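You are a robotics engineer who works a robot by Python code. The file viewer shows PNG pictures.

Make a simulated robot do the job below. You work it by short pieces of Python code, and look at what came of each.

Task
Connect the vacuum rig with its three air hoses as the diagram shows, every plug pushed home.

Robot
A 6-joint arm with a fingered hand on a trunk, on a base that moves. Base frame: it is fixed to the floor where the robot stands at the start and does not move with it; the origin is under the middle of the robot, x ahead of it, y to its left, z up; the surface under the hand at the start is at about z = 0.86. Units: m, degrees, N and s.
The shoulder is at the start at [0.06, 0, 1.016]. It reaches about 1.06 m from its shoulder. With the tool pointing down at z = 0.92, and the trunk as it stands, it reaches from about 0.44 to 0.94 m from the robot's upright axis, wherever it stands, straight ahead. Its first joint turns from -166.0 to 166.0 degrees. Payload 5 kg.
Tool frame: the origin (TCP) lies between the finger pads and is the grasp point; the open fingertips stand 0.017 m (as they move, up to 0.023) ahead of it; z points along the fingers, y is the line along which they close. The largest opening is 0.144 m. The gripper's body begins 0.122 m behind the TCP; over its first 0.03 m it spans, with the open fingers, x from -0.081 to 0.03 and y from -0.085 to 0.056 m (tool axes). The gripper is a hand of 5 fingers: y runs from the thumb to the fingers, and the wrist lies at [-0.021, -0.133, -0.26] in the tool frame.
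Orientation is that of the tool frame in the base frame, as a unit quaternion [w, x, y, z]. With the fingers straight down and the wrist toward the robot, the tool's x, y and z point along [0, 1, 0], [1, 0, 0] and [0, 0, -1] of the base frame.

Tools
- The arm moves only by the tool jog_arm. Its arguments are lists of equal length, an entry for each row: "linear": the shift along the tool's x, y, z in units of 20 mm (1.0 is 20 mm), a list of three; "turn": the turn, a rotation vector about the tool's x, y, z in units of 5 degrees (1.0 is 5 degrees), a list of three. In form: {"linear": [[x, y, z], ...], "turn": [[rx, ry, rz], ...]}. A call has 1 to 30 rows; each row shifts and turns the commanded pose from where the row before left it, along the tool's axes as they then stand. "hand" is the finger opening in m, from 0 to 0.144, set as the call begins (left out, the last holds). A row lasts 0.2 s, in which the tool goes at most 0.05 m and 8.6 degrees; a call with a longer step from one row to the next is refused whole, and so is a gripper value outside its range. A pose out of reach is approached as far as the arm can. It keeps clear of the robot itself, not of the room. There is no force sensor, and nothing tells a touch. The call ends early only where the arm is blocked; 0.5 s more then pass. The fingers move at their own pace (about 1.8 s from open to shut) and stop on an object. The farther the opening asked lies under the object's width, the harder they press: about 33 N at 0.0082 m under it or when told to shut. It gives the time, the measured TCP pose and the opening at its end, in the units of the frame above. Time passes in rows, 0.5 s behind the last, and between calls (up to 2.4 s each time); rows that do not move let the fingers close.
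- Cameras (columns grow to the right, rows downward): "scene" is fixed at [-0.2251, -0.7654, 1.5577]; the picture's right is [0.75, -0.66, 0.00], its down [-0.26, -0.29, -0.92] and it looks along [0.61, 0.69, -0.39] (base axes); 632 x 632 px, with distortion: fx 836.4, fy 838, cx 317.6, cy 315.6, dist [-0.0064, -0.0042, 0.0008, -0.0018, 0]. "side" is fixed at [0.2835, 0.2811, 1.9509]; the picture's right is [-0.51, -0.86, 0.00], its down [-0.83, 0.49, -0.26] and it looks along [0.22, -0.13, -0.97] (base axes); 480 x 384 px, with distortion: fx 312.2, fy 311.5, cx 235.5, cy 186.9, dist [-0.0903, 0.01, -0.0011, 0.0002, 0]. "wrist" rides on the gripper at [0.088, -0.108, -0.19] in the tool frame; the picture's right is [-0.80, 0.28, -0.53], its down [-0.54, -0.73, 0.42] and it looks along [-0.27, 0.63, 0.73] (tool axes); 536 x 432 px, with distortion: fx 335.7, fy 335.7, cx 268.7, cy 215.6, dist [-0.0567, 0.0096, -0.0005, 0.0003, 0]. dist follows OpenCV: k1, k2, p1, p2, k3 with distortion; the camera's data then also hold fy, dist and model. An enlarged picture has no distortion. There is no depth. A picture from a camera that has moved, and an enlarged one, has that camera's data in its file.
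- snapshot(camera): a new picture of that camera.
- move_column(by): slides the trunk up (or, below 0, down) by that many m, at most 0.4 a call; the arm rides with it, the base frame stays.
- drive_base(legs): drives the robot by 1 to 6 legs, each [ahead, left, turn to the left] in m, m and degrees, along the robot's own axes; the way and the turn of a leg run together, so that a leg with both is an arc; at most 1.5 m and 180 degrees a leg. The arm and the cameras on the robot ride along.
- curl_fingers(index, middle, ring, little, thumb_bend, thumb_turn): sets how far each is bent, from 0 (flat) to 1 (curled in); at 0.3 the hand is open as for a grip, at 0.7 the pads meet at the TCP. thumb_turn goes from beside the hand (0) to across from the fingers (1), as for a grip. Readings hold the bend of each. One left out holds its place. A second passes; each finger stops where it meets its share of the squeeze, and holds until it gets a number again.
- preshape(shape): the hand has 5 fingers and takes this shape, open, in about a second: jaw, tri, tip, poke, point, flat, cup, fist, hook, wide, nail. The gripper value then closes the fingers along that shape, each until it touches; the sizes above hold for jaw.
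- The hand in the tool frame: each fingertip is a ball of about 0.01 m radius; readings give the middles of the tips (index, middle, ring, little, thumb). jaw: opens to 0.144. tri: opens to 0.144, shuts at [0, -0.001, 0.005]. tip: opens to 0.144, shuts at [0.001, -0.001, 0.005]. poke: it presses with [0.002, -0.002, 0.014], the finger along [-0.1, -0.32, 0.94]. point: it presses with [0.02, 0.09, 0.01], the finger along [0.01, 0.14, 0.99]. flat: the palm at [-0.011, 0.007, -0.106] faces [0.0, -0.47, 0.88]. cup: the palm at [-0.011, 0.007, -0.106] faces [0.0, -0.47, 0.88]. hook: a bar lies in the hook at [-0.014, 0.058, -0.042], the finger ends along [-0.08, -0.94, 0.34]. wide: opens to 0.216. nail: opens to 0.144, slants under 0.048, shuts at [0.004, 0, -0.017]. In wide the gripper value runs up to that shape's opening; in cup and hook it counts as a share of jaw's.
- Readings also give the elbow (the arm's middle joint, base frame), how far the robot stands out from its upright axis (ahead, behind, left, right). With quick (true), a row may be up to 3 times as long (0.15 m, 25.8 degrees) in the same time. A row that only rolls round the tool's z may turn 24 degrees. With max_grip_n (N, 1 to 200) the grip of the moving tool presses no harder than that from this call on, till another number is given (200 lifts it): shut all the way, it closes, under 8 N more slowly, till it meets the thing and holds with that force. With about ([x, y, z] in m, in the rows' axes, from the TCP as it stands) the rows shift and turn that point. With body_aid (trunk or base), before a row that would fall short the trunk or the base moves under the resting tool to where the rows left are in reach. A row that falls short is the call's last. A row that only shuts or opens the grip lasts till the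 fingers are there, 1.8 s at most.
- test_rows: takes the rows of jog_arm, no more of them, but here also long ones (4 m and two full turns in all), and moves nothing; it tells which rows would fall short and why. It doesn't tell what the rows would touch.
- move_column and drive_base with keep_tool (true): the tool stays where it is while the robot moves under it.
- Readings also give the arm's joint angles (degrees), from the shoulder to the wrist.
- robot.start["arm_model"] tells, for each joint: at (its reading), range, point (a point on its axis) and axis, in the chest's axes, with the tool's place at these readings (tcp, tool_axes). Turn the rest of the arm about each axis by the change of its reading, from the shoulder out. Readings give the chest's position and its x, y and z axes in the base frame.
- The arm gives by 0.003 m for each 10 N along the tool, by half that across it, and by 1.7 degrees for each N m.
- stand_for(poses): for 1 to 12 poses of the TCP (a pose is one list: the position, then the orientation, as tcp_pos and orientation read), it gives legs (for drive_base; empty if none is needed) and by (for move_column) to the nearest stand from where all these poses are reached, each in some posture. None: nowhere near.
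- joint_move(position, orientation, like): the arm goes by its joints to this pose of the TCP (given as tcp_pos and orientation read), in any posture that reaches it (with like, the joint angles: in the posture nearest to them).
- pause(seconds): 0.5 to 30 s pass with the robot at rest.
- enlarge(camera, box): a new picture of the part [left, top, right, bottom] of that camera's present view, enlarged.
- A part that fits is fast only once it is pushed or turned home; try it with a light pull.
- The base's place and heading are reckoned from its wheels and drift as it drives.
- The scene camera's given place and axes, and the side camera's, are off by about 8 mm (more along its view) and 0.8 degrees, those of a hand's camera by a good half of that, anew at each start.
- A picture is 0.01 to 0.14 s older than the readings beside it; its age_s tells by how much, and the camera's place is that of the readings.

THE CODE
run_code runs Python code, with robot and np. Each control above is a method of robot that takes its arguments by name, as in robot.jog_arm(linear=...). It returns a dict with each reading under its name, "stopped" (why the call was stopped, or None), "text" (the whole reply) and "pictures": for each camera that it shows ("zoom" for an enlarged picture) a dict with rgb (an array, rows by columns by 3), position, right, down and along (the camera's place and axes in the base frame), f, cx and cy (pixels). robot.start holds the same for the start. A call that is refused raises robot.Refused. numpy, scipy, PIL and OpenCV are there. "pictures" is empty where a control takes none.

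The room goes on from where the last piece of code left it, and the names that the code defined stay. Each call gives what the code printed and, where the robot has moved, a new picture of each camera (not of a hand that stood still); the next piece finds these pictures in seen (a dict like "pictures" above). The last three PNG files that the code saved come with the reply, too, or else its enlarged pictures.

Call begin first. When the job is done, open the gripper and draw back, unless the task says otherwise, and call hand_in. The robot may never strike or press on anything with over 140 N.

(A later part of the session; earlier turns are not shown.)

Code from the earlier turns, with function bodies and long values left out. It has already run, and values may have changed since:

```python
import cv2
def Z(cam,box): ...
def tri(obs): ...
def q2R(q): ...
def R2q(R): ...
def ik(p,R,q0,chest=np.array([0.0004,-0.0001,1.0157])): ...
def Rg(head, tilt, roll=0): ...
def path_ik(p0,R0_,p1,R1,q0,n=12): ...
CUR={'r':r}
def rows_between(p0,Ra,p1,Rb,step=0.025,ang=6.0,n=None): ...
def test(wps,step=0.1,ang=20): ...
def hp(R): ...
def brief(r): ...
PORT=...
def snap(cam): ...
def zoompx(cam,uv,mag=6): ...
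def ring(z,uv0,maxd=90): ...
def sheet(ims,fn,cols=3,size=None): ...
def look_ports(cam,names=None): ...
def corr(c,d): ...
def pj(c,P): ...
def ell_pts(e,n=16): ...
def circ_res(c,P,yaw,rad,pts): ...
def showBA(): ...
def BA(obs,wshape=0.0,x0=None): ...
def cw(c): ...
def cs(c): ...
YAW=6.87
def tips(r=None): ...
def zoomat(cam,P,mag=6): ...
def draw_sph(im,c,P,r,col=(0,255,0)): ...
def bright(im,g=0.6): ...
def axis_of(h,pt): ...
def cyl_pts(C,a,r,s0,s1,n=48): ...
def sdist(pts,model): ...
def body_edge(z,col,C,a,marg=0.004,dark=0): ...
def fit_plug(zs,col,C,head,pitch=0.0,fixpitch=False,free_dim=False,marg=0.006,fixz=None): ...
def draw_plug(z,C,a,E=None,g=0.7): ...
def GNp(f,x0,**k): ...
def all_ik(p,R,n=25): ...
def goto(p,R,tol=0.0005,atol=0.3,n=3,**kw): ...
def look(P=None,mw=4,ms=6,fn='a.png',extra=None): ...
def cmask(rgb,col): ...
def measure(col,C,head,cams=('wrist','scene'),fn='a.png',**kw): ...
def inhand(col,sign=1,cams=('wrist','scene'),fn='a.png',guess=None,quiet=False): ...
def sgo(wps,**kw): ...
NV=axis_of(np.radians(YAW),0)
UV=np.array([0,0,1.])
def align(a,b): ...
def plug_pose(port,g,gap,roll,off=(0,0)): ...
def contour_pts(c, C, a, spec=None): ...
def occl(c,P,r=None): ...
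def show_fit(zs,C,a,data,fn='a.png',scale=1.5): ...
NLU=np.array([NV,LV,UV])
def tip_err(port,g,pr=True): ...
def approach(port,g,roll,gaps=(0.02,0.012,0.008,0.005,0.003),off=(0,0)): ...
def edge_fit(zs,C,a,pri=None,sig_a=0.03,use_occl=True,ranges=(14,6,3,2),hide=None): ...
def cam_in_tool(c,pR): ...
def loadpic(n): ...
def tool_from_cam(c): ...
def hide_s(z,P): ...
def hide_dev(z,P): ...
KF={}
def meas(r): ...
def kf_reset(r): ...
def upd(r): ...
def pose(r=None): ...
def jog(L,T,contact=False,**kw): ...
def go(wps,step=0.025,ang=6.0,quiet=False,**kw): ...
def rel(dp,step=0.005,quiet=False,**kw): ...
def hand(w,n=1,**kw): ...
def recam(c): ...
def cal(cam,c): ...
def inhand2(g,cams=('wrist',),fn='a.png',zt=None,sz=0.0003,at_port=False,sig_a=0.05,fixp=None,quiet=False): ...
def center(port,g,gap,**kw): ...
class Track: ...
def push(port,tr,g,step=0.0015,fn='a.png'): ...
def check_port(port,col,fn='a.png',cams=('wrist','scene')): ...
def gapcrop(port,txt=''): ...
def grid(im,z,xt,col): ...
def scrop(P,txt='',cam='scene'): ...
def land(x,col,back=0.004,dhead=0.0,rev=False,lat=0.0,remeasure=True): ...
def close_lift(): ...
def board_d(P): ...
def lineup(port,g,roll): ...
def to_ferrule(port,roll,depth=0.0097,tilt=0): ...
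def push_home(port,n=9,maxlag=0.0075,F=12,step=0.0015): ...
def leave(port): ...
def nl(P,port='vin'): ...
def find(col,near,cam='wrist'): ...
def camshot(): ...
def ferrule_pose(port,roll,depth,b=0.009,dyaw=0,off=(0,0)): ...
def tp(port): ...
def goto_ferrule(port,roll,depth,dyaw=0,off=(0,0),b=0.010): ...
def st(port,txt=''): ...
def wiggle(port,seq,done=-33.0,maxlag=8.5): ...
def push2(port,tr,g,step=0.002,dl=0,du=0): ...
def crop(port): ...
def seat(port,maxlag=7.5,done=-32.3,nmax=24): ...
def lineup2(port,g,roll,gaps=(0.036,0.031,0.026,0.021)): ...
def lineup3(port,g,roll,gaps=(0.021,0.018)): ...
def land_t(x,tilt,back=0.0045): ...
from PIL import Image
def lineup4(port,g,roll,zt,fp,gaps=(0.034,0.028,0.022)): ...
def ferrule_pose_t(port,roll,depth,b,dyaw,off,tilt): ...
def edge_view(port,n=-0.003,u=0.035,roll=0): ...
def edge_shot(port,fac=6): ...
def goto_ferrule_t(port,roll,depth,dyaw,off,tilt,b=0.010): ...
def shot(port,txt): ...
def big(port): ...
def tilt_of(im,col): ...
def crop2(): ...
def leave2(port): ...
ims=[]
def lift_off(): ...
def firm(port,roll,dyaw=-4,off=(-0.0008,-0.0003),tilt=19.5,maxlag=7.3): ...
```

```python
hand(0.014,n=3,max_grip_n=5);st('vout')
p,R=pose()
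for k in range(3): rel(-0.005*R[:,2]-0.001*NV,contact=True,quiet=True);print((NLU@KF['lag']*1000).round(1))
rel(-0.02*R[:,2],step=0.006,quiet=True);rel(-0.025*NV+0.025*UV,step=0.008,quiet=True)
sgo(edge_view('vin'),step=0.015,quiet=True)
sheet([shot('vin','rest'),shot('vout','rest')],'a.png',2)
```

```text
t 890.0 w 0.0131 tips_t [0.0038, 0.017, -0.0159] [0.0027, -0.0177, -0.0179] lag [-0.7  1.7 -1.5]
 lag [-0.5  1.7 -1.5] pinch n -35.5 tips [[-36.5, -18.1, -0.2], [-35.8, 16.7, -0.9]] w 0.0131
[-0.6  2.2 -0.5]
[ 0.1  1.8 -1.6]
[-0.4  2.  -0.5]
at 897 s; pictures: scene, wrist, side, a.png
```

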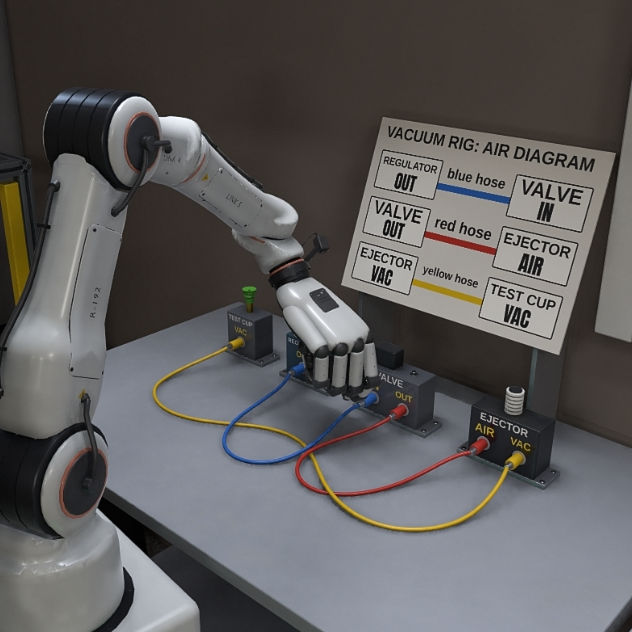

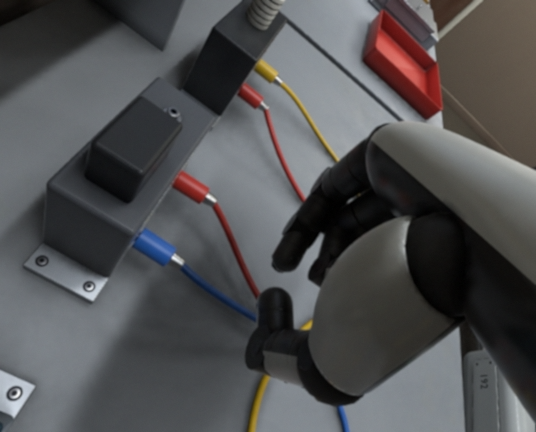

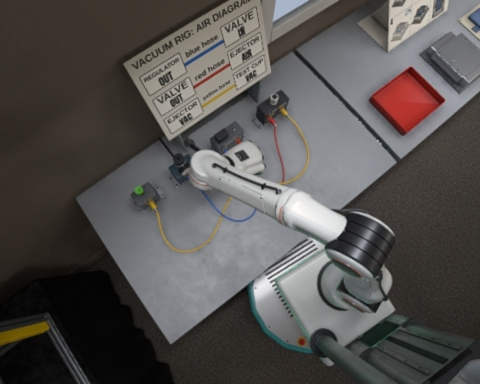

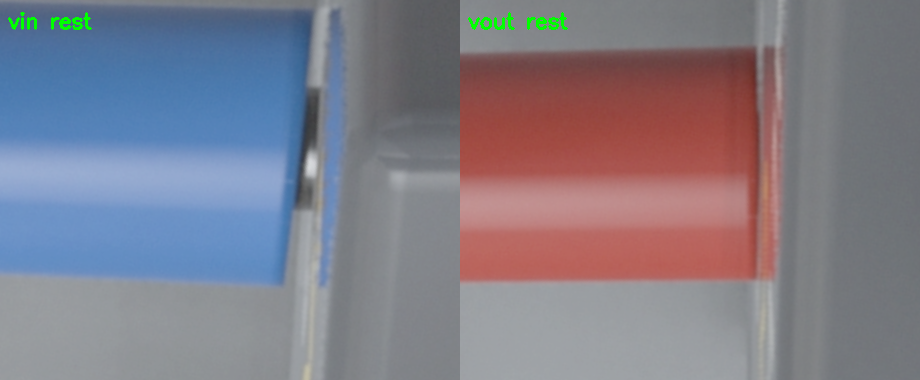

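```python
def settle():
    L=[]
    for d in ([0,0,0.002],[0,0,-0.002],[0,0,0.002],[0,0,-0.002]): rel(d,quiet=True);L.append(NLU@KF['lag']*1000)
    print('free lag',np.mean(L,0).round(1))
settle()
def firm2(port,roll,tilt,dyaw=-4,off=(-0.0008,-0.0003),maxlag=7.0,depth=0.0132,w=0.017):
    p,R=ferrule_pose_t(port,roll,depth,0.0105,dyaw,off,tilt)
    hand(w,n=2,max_grip_n=5)
    sgo([(p-0.04*NV+0.045*UV,R),(p+0.03*UV-0.005*NV,R)],step=0.012,quiet=True)
    go([(p+0.018*UV-0.002*NV,R)],step=0.006,quiet=True)
    for d in ((0.002,0,-0.006),(0,0,-0.006),(0,0,-0.006)):
        rel(NLU.T@np.array(d),step=0.004,contact=True,quiet=True);print('  down',(NLU@KF['lag']*1000).round(1))
    hand(0.0,n=4,max_grip_n=8);hand(0.0,n=2,max_grip_n=12)
    for k in range(12):
        rel((0.0015 if k<4 else 0.001)*NV,contact=True,quiet=True);lg,bn=st(port)
        if lg[0]<-maxlag or np.abs(lg[1:]).max()>3 or CUR['r']['gripper_width']>0.007: break
    for k in range(3):
        lgn=KF['lag']@NV;rel(-min(0.003,max(0,-lgn-0.0012))*NV,contact=True,quiet=True)
    hand(w,n=3,max_grip_n=5);rel(-0.004*NV,contact=True,quiet=True);print('  back',(NLU@KF['lag']*1000).round(1))
    p,R=pose();rel(-0.012*R[:,2],step=0.004,contact=True,quiet=True);rel(-0.018*R[:,2],step=0.006,quiet=True);rel(-0.025*NV+0.025*UV,step=0.008,quiet=True)
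firm2('vin',-10,8,depth=0.0128)
sgo(edge_view('vin'),step=0.015,quiet=True)
sheet([shot('vin','rest'),shot('vout','rest')],'a.png',2)
```

```text
free lag [ 0.4 -0.1  0.2]
t 899.6 w 0.0161 tips_t [0.0035, 0.019, -0.0159] [0.0025, -0.0206, -0.0174] lag [ 0.1 -0.6  0.6]
  down [ 0.5 -1.  -0.1]
  down [ 0.9  0.9 -1.2]
  down [ 1.9  0.1 -0.8]
t 906.4 w 0.0031 tips_t [0.0053, 0.008, -0.0158] [0.0032, -0.0159, -0.0177] lag [ 1.6  0.3 -0.5]
t 907.1 w 0.0027 tips_t [0.0053, 0.008, -0.0158] [0.0034, -0.0151, -0.0182] lag [ 1.5  0.3 -0.7]
 lag [-0.2  0.6 -0.6] pinch n -35.5 tips [[-34.4, -8.9, 0.2], [-35.0, 14.3, -1.8]] w 0.0028
 lag [-1.6  0.6 -0.7] pinch n -35.3 tips [[-34.3, -8.9, 0.1], [-34.9, 14.3, -1.8]] w 0.0028
 lag [-2.5 -1.2 -0.8] pinch n -34.8 tips [[-33.8, -10.8, -0.0], [-35.8, 11.5, -2.6]] w 0.0028
 lag [-2.9 -0.9 -0.9] pinch n -33.7 tips [[-32.7, -10.4, -0.2], [-34.7, 11.9, -2.7]] w 0.0028
 lag [-2.9 -1.5 -0.6] pinch n -32.7 tips [[-31.7, -11.1, 0.2], [-35.0, 12.2, -1.9]] w 0.0028
 lag [-3.4 -1.  -0.4] pinch n -32.1 tips [[-30.8, -12.5, 1.0], [-34.4, 12.7, -1.7]] w 0.0028
 lag [-4.1 -0.9  0. ] pinch n -31.9 tips [[-30.6, -12.4, 1.5], [-34.2, 12.8, -1.3]] w 0.0029
 lag [-4.2 -0.1 -1. ] pinch n -31.0 tips [[-29.6, -11.6, 0.4], [-33.3, 13.2, -2.7]] w 0.0028
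 lag [-5.1 -0.1 -1.1] pinch n -30.9 tips [[-29.6, -11.6, 0.3], [-33.2, 13.2, -2.8]] w 0.0029
 lag [-5.4 -0.3 -0.3] pinch n -30.1 tips [[-28.8, -11.7, 1.2], [-32.5, 13.1, -2.0]] w 0.0029
 lag [-6.3 -0.3 -0.3] pinch n -30.1 tips [[-28.8, -11.7, 1.1], [-32.5, 13.1, -2.0]] w 0.0029
 lag [-7.1 -0.  -0.9] pinch n -29.9 tips [[-28.5, -11.5, 0.5], [-33.9, 13.8, -2.9]] w 0.0029
t 914.9 w 0.0183 tips_t [0.0046, 0.0181, -0.0155] [0.0028, -0.0211, -0.0182] lag [1.7 0.7 0.1]
  back [0.6 0.5 0.1]
at 920 s; pictures: scene, wrist, side, a.png
```

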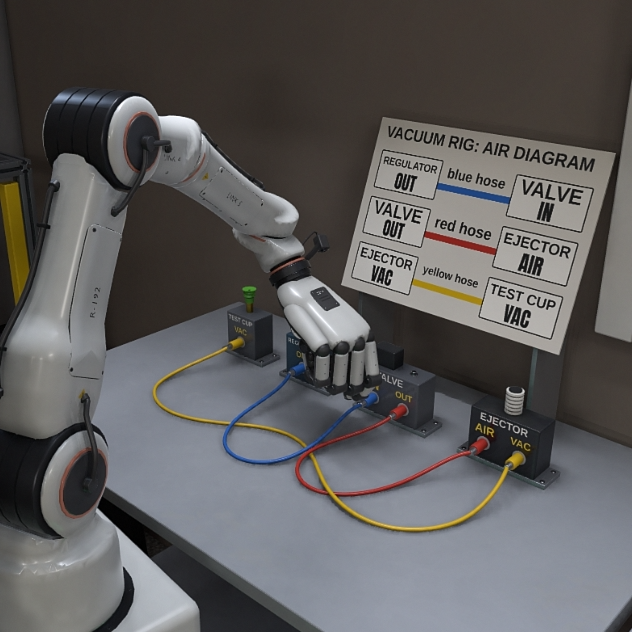

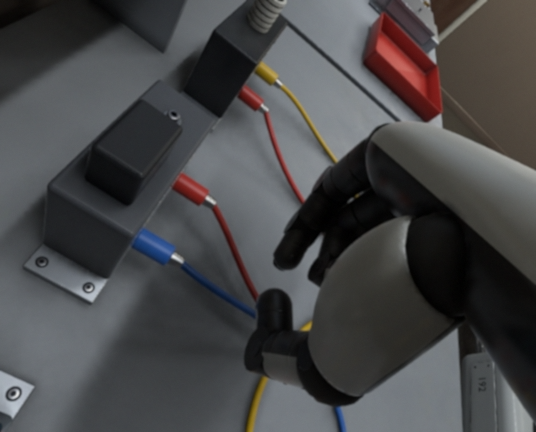

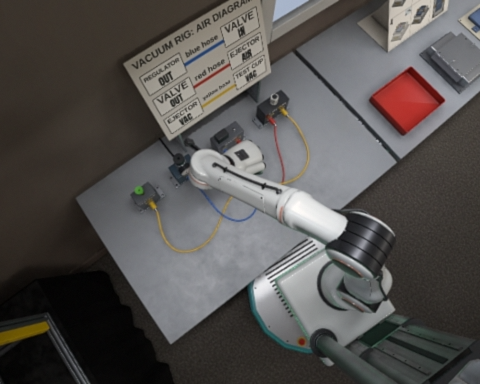

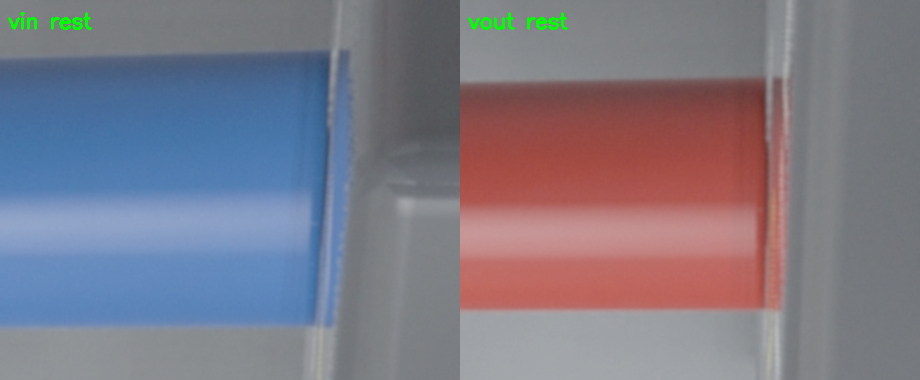

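```python
sgo(edge_view('air',u=0.045),step=0.015,quiet=True);settle()
firm2('air',-10,8,depth=0.0135,off=(-0.0012,-0.0003),maxlag=7.5)
sgo(edge_view('air'),step=0.015,quiet=True)
sheet([shot('air','rest'),shot('vac','rest')],'a.png',2)
```

```text
free lag [-0.4  0.2 -0.1]
t 926.8 w 0.0174 tips_t [0.0046, 0.0181, -0.0155] [0.0031, -0.0203, -0.0174] lag [-0.3  0.3  0.6]
  down [ 0.3  0.1 -1.5]
  down [-0.3 -0.  -0.5]
  down [-0.3 -0.9 -0.3]
t 934.1 w 0.0026 tips_t [0.0048, 0.0099, -0.016] [0.0028, -0.015, -0.0177] lag [-0.3 -0.3 -0.8]
t 934.7 w 0.0024 tips_t [0.0065, 0.0095, -0.0161] [0.0028, -0.015, -0.0177] lag [-0.5 -0.5 -0.8]
 lag [-0.8 -0.1 -1.8] pinch n -35.0 tips [[-34.1, -12.2, -0.7], [-36.0, 13.8, -3.1]] w 0.0024
 lag [-2.3 -0.5 -0.8] pinch n -35.0 tips [[-34.1, -12.6, 0.3], [-36.0, 13.3, -2.2]] w 0.0024
 lag [-3.3 -0.5 -1.2] pinch n -34.6 tips [[-33.7, -12.6, -0.1], [-35.5, 13.4, -2.5]] w 0.0024
 lag [-3.3 -0.8 -2.1] pinch n -33.1 tips [[-32.2, -12.9, -1.0], [-35.2, 13.1, -3.1]] w 0.0022
 lag [-4.  -0.8 -1.8] pinch n -32.7 tips [[-31.8, -12.9, -0.7], [-34.8, 13.2, -2.9]] w 0.0023
 lag [-4.9 -0.6 -1.7] pinch n -32.7 tips [[-31.8, -12.7, -0.6], [-34.7, 13.3, -2.8]] w 0.0023
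 lag [-4.2 -0.5 -2.9] pinch n -31.0 tips [[-30.0, -12.6, -1.8], [-34.7, 12.2, -4.5]] w 0.0025
 lag [-5.1 -0.5 -2.6] pinch n -30.9 tips [[-30.0, -12.6, -1.5], [-34.6, 12.2, -4.2]] w 0.0025
 lag [-6.7 -0.6 -1. ] pinch n -31.4 tips [[-30.5, -12.7, 0.1], [-35.2, 12.1, -2.6]] w 0.0026
 lag [-7.4 -0.6 -1. ] pinch n -31.1 tips [[-30.2, -12.7, 0.1], [-34.9, 12.0, -2.5]] w 0.0026
 lag [-7.9 -0.9 -1.1] pinch n -30.7 tips [[-29.8, -13.0, -0.0], [-33.4, 11.2, -2.4]] w 0.0026
t 942.0 w 0.0186 tips_t [0.004, 0.0201, -0.0152] [0.0028, -0.0198, -0.0184] lag [ 0.4 -1.  -0.5]
  back [-0.1 -0.6  0.2]
at 947 s; pictures: scene, wrist, side, a.png
```

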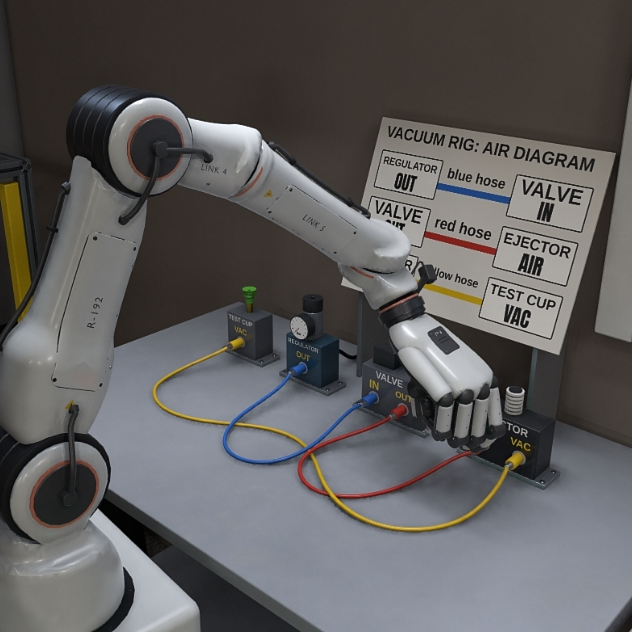

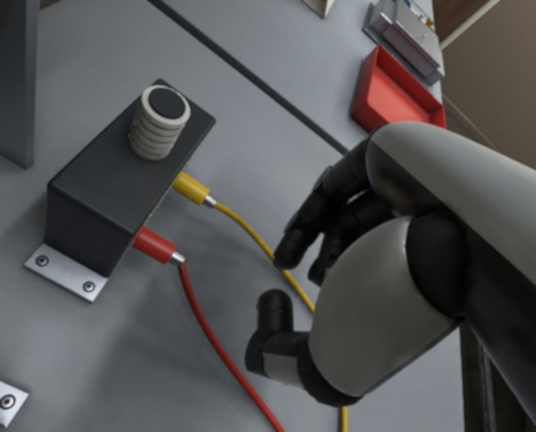

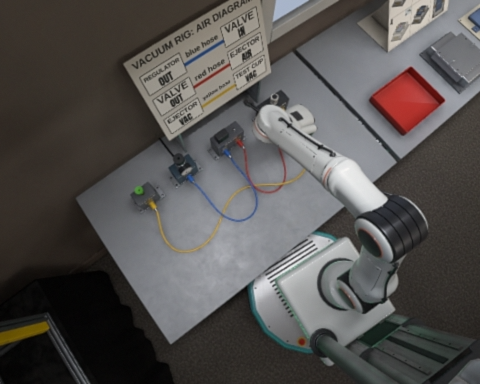

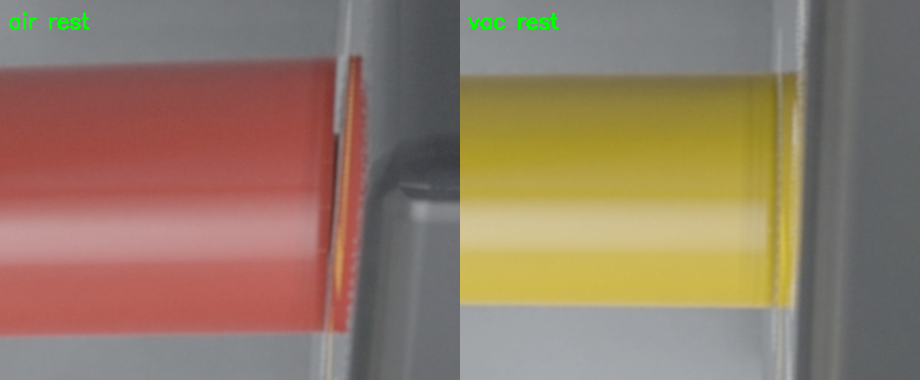

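```python
firm2('air',-10,8,depth=0.0138,off=(-0.0004,-0.0017),maxlag=6.8)
sgo(edge_view('air'),step=0.015,quiet=True)
sheet([shot('air','rest'),shot('vac','rest')],'a.png',2)
```

```text
t 947.6 w 0.0183 tips_t [0.004, 0.0201, -0.0152] [0.0028, -0.0198, -0.0184] lag [-0.9 -0.1 -0.4]
  down [ 0.9  0.6 -1. ]
  down [ 0.  -0.2 -0.9]
  down [ 1.5  0.7 -0.1]
t 954.9 w 0.0028 tips_t [0.0054, 0.0112, -0.015] [0.0029, -0.0143, -0.0178] lag [ 1.2  0.7 -0.1]
t 955.5 w 0.0029 tips_t [0.0055, 0.0115, -0.0163] [0.0029, -0.0143, -0.0178] lag [ 1.   0.8 -0.1]
 lag [-0.1  0.6 -0.2] pinch n -33.9 tips [[-33.0, -11.7, 0.4], [-33.9, 14.0, -3.0]] w 0.0029
 lag [-1.   0.6 -0.4] pinch n -33.3 tips [[-32.4, -11.7, 0.1], [-33.3, 14.0, -3.2]] w 0.0029
 lag [-1.3  0.8 -0.5] pinch n -32.0 tips [[-31.1, -11.5, 0.1], [-33.1, 12.5, -3.1]] w 0.0029
 lag [-2.6  0.6 -1.1] pinch n -31.8 tips [[-30.9, -11.7, -0.5], [-34.5, 12.4, -4.1]] w 0.0029
 lag [-3.6  0.7 -1. ] pinch n -31.9 tips [[-31.0, -11.6, -0.5], [-34.6, 12.4, -4.0]] w 0.0029
 lag [-4.   0.2 -0.7] pinch n -31.3 tips [[-30.4, -12.2, -0.2], [-34.0, 11.9, -3.7]] w 0.0028
 lag [-5.4  0.1 -0.8] pinch n -31.6 tips [[-30.7, -12.2, -0.2], [-34.4, 11.8, -3.8]] w 0.0031
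 lag [-6.3  0.2 -0.6] pinch n -31.5 tips [[-30.6, -12.2, -0.1], [-35.4, 12.1, -3.5]] w 0.0031
 lag [-7.2  0.2 -0.6] pinch n -31.4 tips [[-30.5, -12.1, -0.0], [-35.3, 12.1, -3.5]] w 0.0031
t 962.4 w 0.0174 tips_t [0.0045, 0.0182, -0.0155] [0.0026, -0.0203, -0.0176] lag [ 0.1 -0.2  1.3]
  back [ 0.2  0.3 -0.4]
at 967 s; pictures: scene, wrist, side, a.png
```

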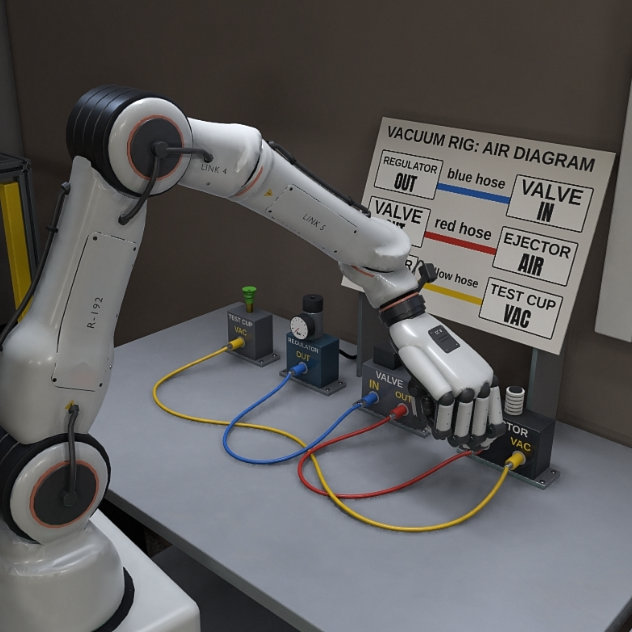

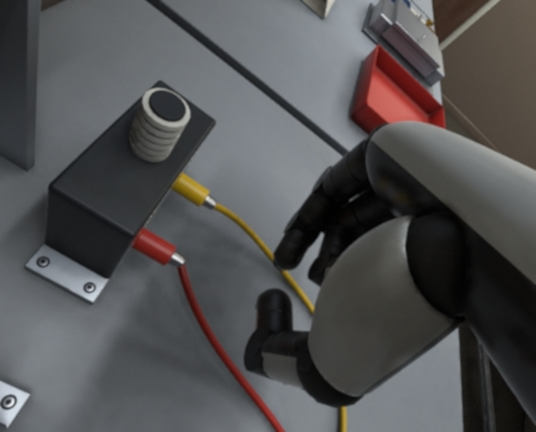

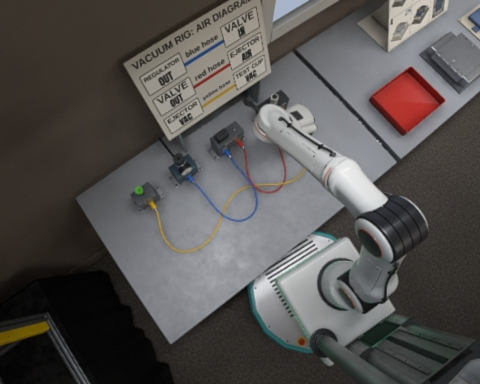

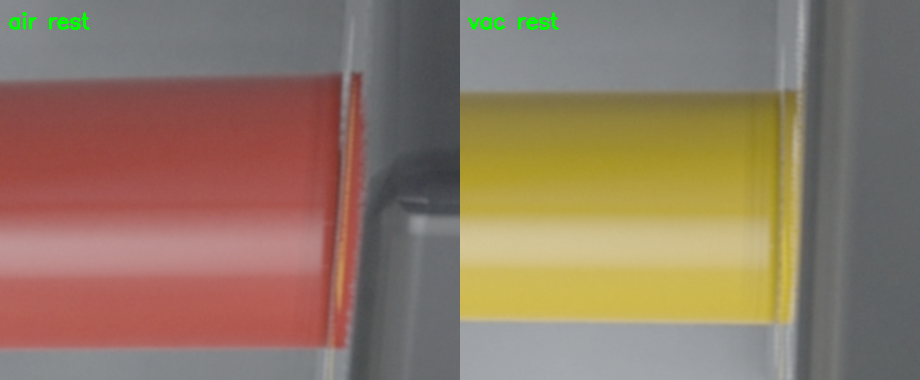

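```python
sgo([edge_view('vout',u=0.05),edge_view('reg',u=0.05)],step=0.02,quiet=True);settle()
firm2('reg',-4,12,depth=0.0138,off=(-0.0008,-0.0008),maxlag=5.5)
sgo(edge_view('reg',n=-0.005),step=0.015,quiet=True);ims=[shot('reg','rest')]
sgo(edge_view('cup',roll=10),step=0.015,quiet=True);ims.append(shot('cup','rest'))
sheet(ims,'a.png',2)
for roll in (0,5,10):
    p,R=ferrule_pose_t('cup',roll,0.014,0.002,-2,(0,0),10);print(roll,test([(p-0.04*NV+0.045*UV,R),(p,R)],step=0.05,ang=10)[:80])
```

```text
free lag [-0.1 -0.3 -0. ]
t 974.3 w 0.0176 tips_t [0.0045, 0.0182, -0.0155] [0.0026, -0.0203, -0.0176] lag [-0.1 -0.3  0. ]
  down [-0.9  0.5  1.1]
  down [-0.3 -0.2  1.5]
  down [ 1.1  1.  -0.1]
t 981.3 w 0.0031 tips_t [0.005, 0.0099, -0.0153] [0.0024, -0.0168, -0.0187] lag [1.  0.4 0.3]
t 981.9 w 0.0021 tips_t [0.0065, 0.0088, -0.0164] [0.0038, -0.0155, -0.0173] lag [ 1.1 -0.4  0.6]
 lag [-1.1  0.5  0.3] pinch n -35.3 tips [[-34.6, -9.7, 0.3], [-34.4, 14.5, -0.5]] w 0.0021
 lag [-1.8 -0.3  0.3] pinch n -34.6 tips [[-33.8, -10.5, 0.3], [-33.7, 13.8, -0.5]] w 0.0021
 lag [-2.8  0.8  0.5] pinch n -34.0 tips [[-33.3, -9.4, 0.5], [-35.9, 15.0, -0.1]] w 0.0021
 lag [-3.8  0.7  0.8] pinch n -33.5 tips [[-32.2, -11.2, 0.3], [-35.4, 14.8, 0.2]] w 0.0021
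 lag [-5.2 -0.4  0.8] pinch n -34.0 tips [[-32.6, -12.3, 0.3], [-35.8, 13.7, 0.3]] w 0.0021
 lag [-5.3  0.9  0.6] pinch n -33.1 tips [[-31.7, -11.0, 0.1], [-34.7, 15.0, 0.1]] w 0.0021
 lag [-4.5  0.4  0.2] pinch n -31.2 tips [[-29.8, -11.5, -0.3], [-32.9, 14.5, -0.3]] w 0.002
 lag [-6.3  0.4  0.5] pinch n -32.0 tips [[-30.5, -11.1, -0.5], [-35.6, 13.3, -0.3]] w 0.0024
t 987.6 w 0.0186 tips_t [0.004, 0.0205, -0.0161] [0.003, -0.0197, -0.0181] lag [0.5 0.9 1.5]
  back [ 1.8 -0.2  0.8]
0 every row is in reach
fingertips at the last pose, as now bent (base frame): [[0
5 every row is in reach
fingertips at the last pose, as now bent (base frame): [[0
10 every row is in reach
fingertips at the last pose, as now bent (base frame): [[0
at 996 s; pictures: scene, wrist, side, a.png
```

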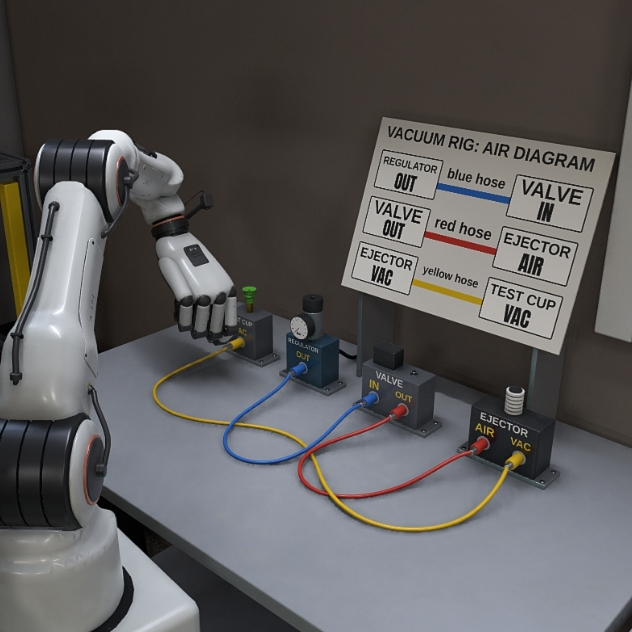

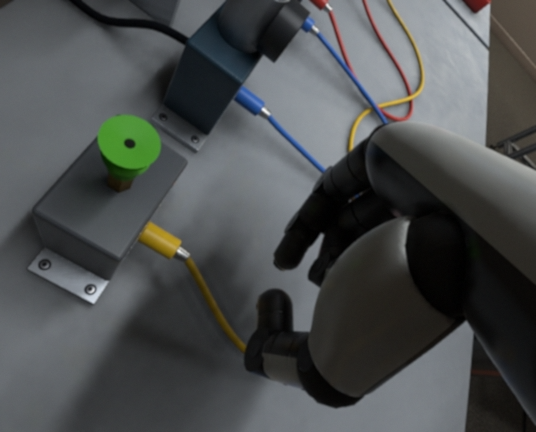

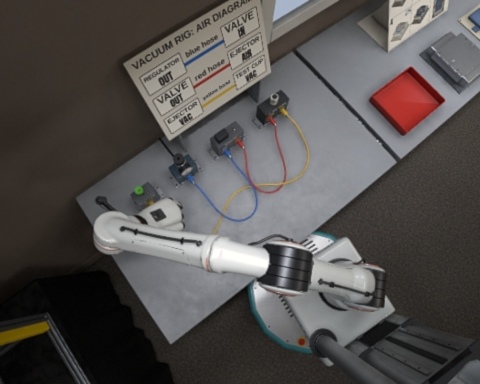

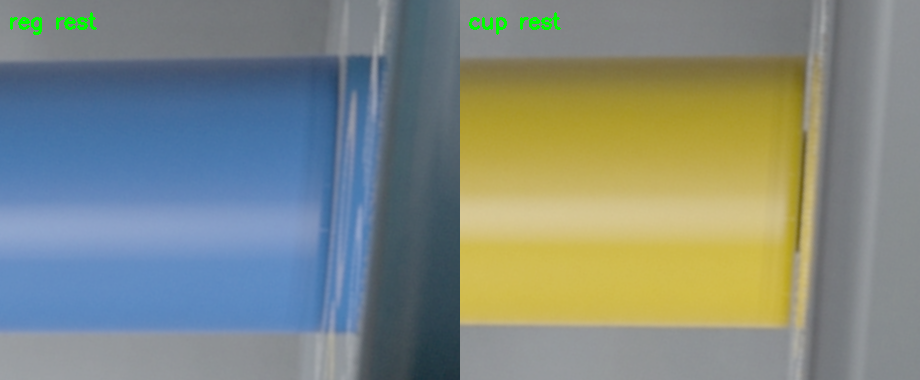

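```python
settle()
firm2('cup',0,10,dyaw=-3,depth=0.0138,off=(-0.0008,-0.0012),maxlag=6.8)
sgo(edge_view('cup',roll=10,n=-0.004),step=0.015,quiet=True)
sheet([shot('cup','rest')],'a.png',1)
```

```text
free lag [ 0.  -0.1 -0.4]
t 998.4 w 0.0185 tips_t [0.004, 0.0205, -0.0161] [0.003, -0.0197, -0.0181] lag [ 0.2 -0.6  0. ]
  down [ 0.9 -0.  -0.1]
  down [0.8 0.3 0.3]
  down [-0.1 -1.   0.1]
t 1005.7 w 0.001 tips_t [0.0064, 0.0075, -0.0155] [0.0033, -0.017, -0.0174] lag [-0.  -0.6  0.5]
t 1006.5 w 0.001 tips_t [0.0052, 0.0083, -0.0161] [0.0029, -0.0172, -0.0177] lag [ 0.1 -0.6  0.2]
 lag [-1.4 -0.5  1.5] pinch n -35.5 tips [[-34.3, -10.5, -0.2], [-35.5, 13.7, 2.3]] w 0.0008
 lag [-2.6 -0.7  1.2] pinch n -35.2 tips [[-33.9, -10.7, -0.5], [-36.6, 13.4, -0.2]] w 0.0007
 lag [-3.1 -0.4  0.2] pinch n -34.2 tips [[-33.0, -10.4, -1.5], [-35.6, 13.7, -1.3]] w 0.0008
 lag [-3.5  0.2 -0.3] pinch n -33.1 tips [[-33.1, -11.2, -2.6], [-34.6, 14.3, -1.8]] w 0.0008
 lag [-4.3  0.3 -0.3] pinch n -32.9 tips [[-32.8, -11.1, -2.6], [-34.3, 14.4, -1.8]] w 0.0009
 lag [-5.3  0.  -0.3] pinch n -32.8 tips [[-32.8, -11.4, -2.6], [-35.5, 14.0, -0.7]] w 0.0015
 lag [-6.   0.1 -0.4] pinch n -32.6 tips [[-32.6, -11.3, -2.7], [-35.1, 13.0, 0.0]] w 0.0015
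 lag [-5.9  0.7  0.3] pinch n -31.4 tips [[-31.4, -10.7, -2.0], [-33.9, 13.6, 0.8]] w 0.0015
 lag [-6.7  0.9  0.2] pinch n -31.3 tips [[-31.2, -10.5, -2.1], [-33.7, 13.8, 0.6]] w 0.0013
 lag [-7.4  1.1  0.2] pinch n -30.9 tips [[-30.7, -10.6, -2.3], [-34.1, 14.4, 0.6]] w 0.0013
t 1013.2 w 0.0182 tips_t [0.0041, 0.0204, -0.0156] [0.0024, -0.0208, -0.0168] lag [1.  0.8 0.1]
  back [1.  0.3 0.5]
at 1019 s; pictures: scene, wrist, side, a.png
```

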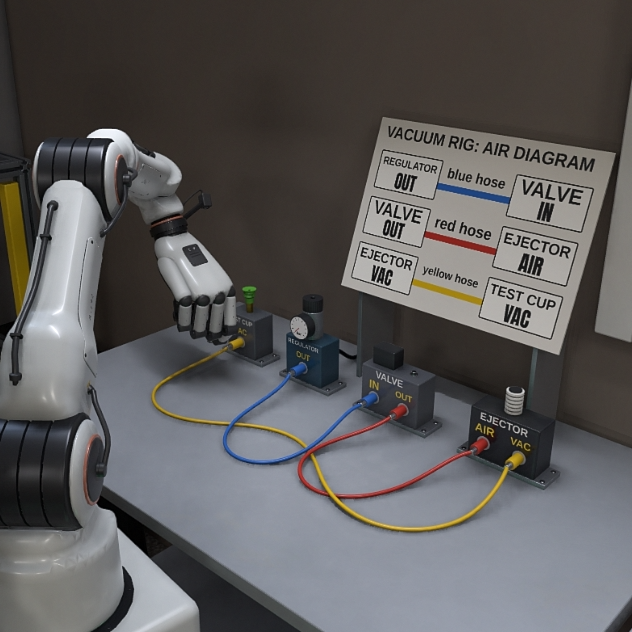

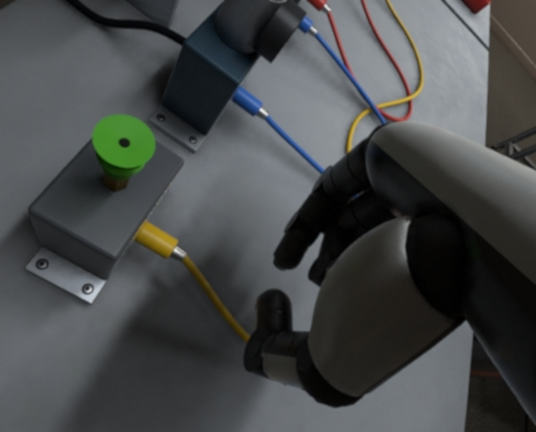

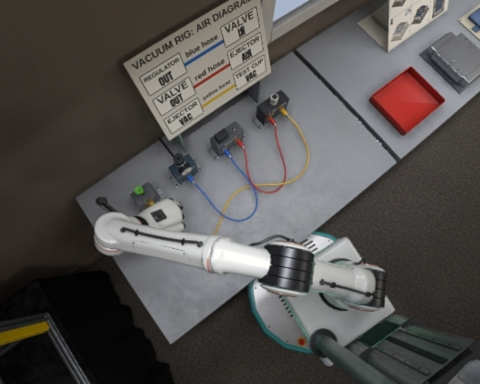

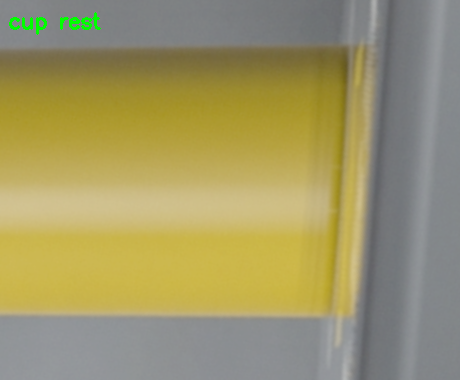

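```python
ims=[shot('cup','')]
for port in ('reg','vin','vout','air','vac'):
    sgo(edge_view(port,n=-0.005,u=0.04),step=0.015,quiet=True);ims.append(shot(port,''))
sheet(ims,'a.png',3)
sgo([(np.array([0.55,-0.20,1.03]),Rg(YAW,5)),(np.array([0.48,-0.30,1.12]),Rg(0,5))],step=0.02)
upd(robot.preshape(shape='jaw'));hand(0.12,n=6,max_grip_n=200)
robot.pause(seconds=3)
z=Z('scene',[140,100,620,580]);Image.fromarray(cv2.resize(z['rgb'],None,fx=1.6,fy=1.6,interpolation=cv2.INTER_CUBIC)).save('b.png')
```

```text
t 1033.6 p [ 0.4801 -0.3002  1.1207] h/t/r [0.13 5.11 0.18] w 0.0181 J [24, -6, 0, 108, -56, 74, 59] chestz 1.0628 
   lag mm [ 0.1 -0.2  0.7]
t 1037.1 w 0.1198 tips_t [0.0082, 0.0702, 0.006] [0.0002, -0.071, 0.0039] lag [-0.2  0.4  0.2]
at 1040 s; pictures: scene, wrist, side, a.png, b.png
```

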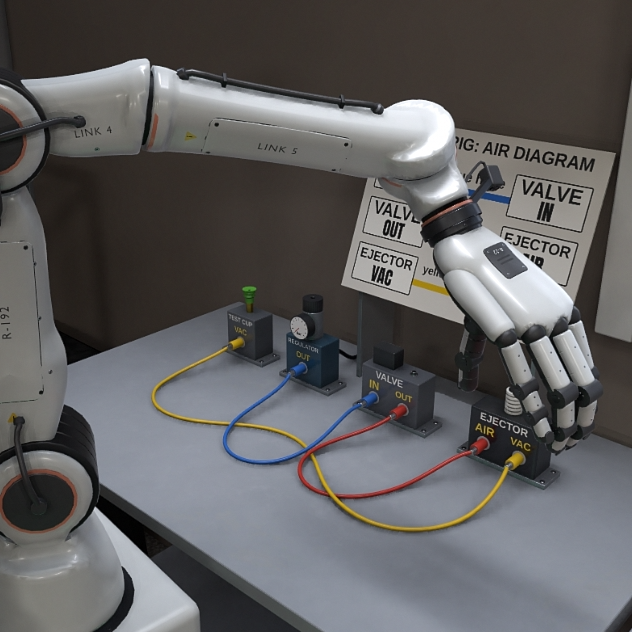

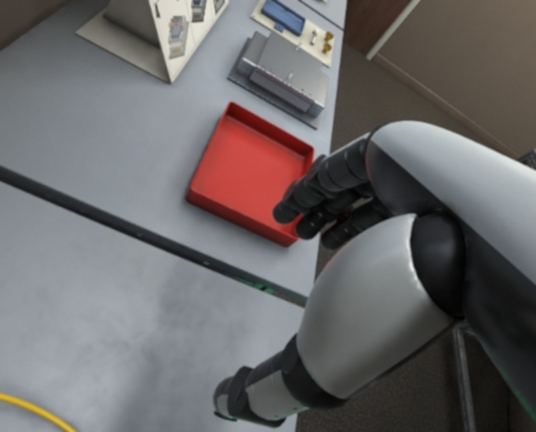

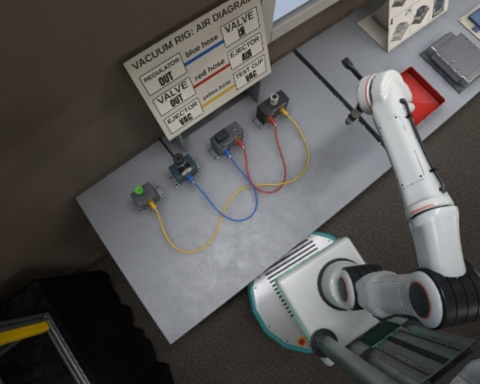

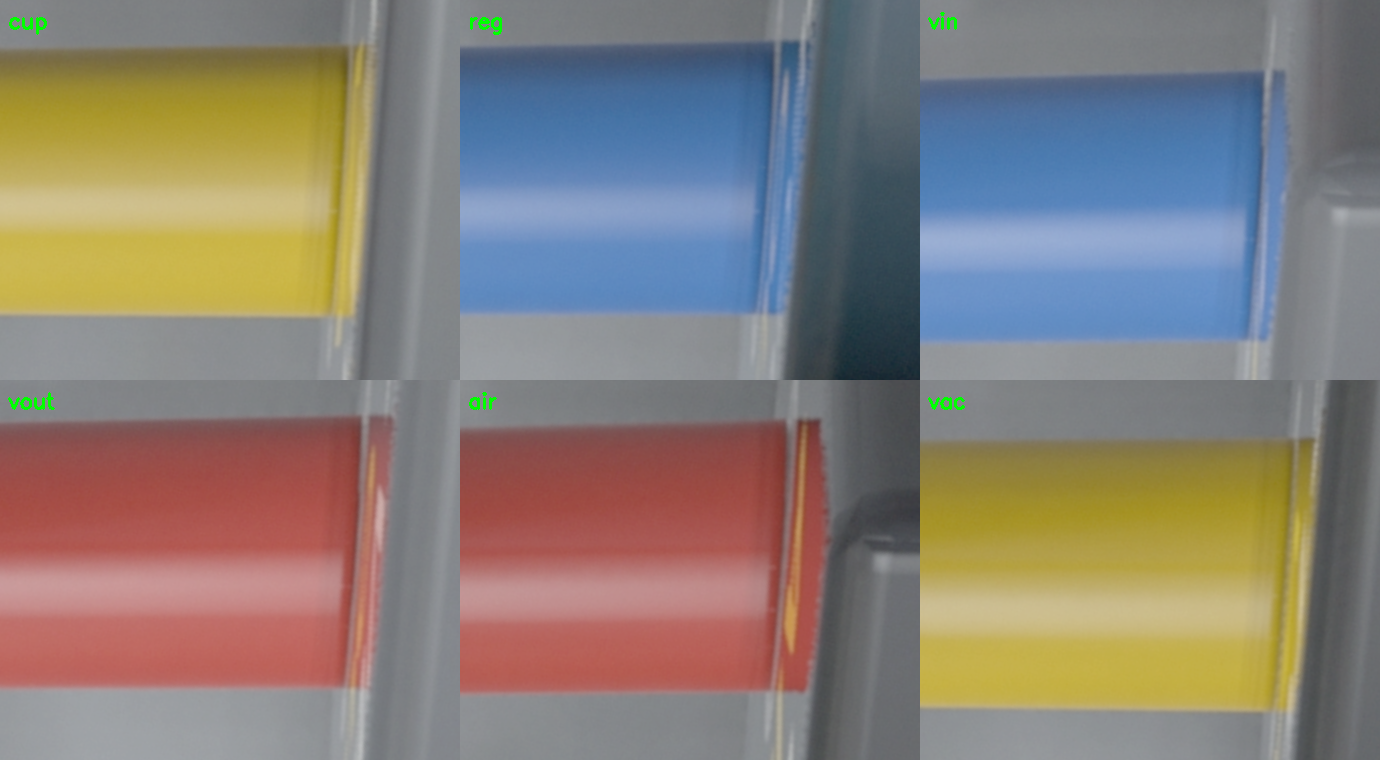

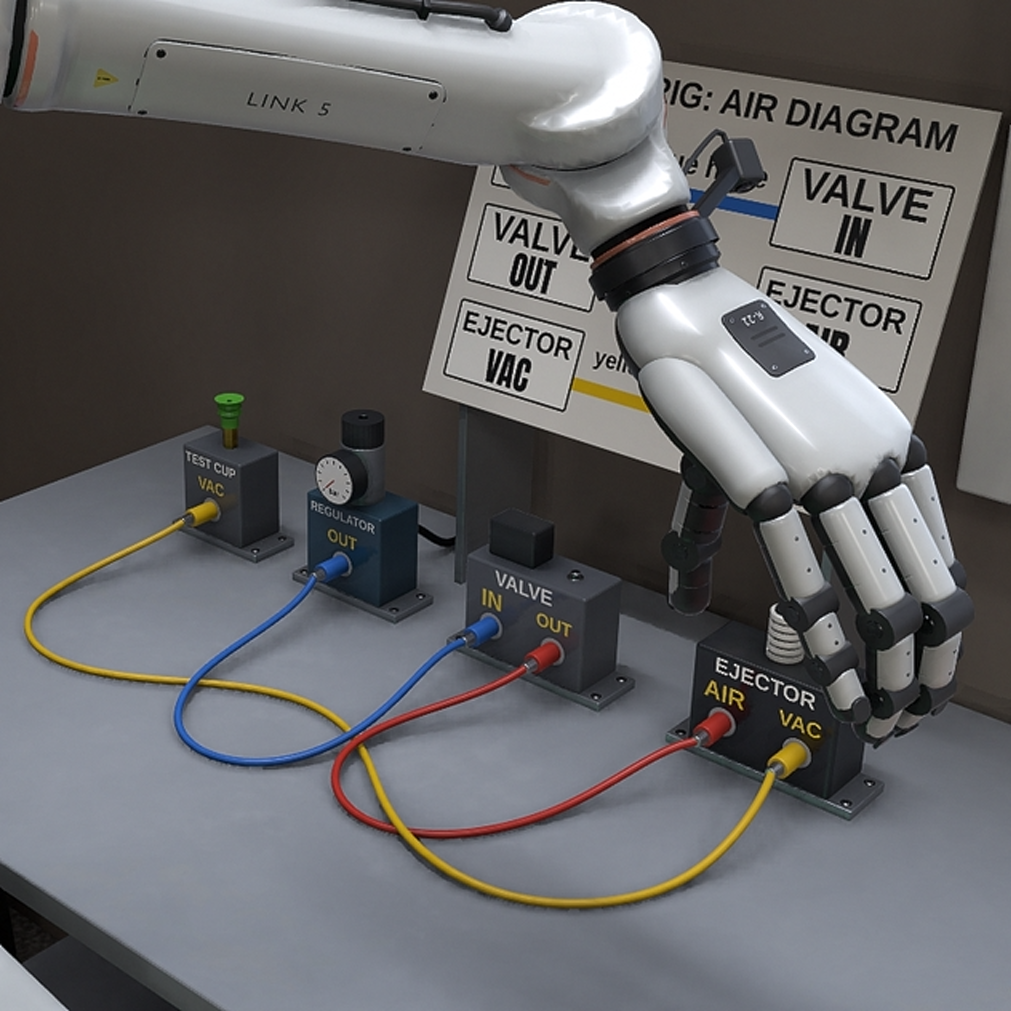

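Request:
hand_in()

```text
Handed in.
```

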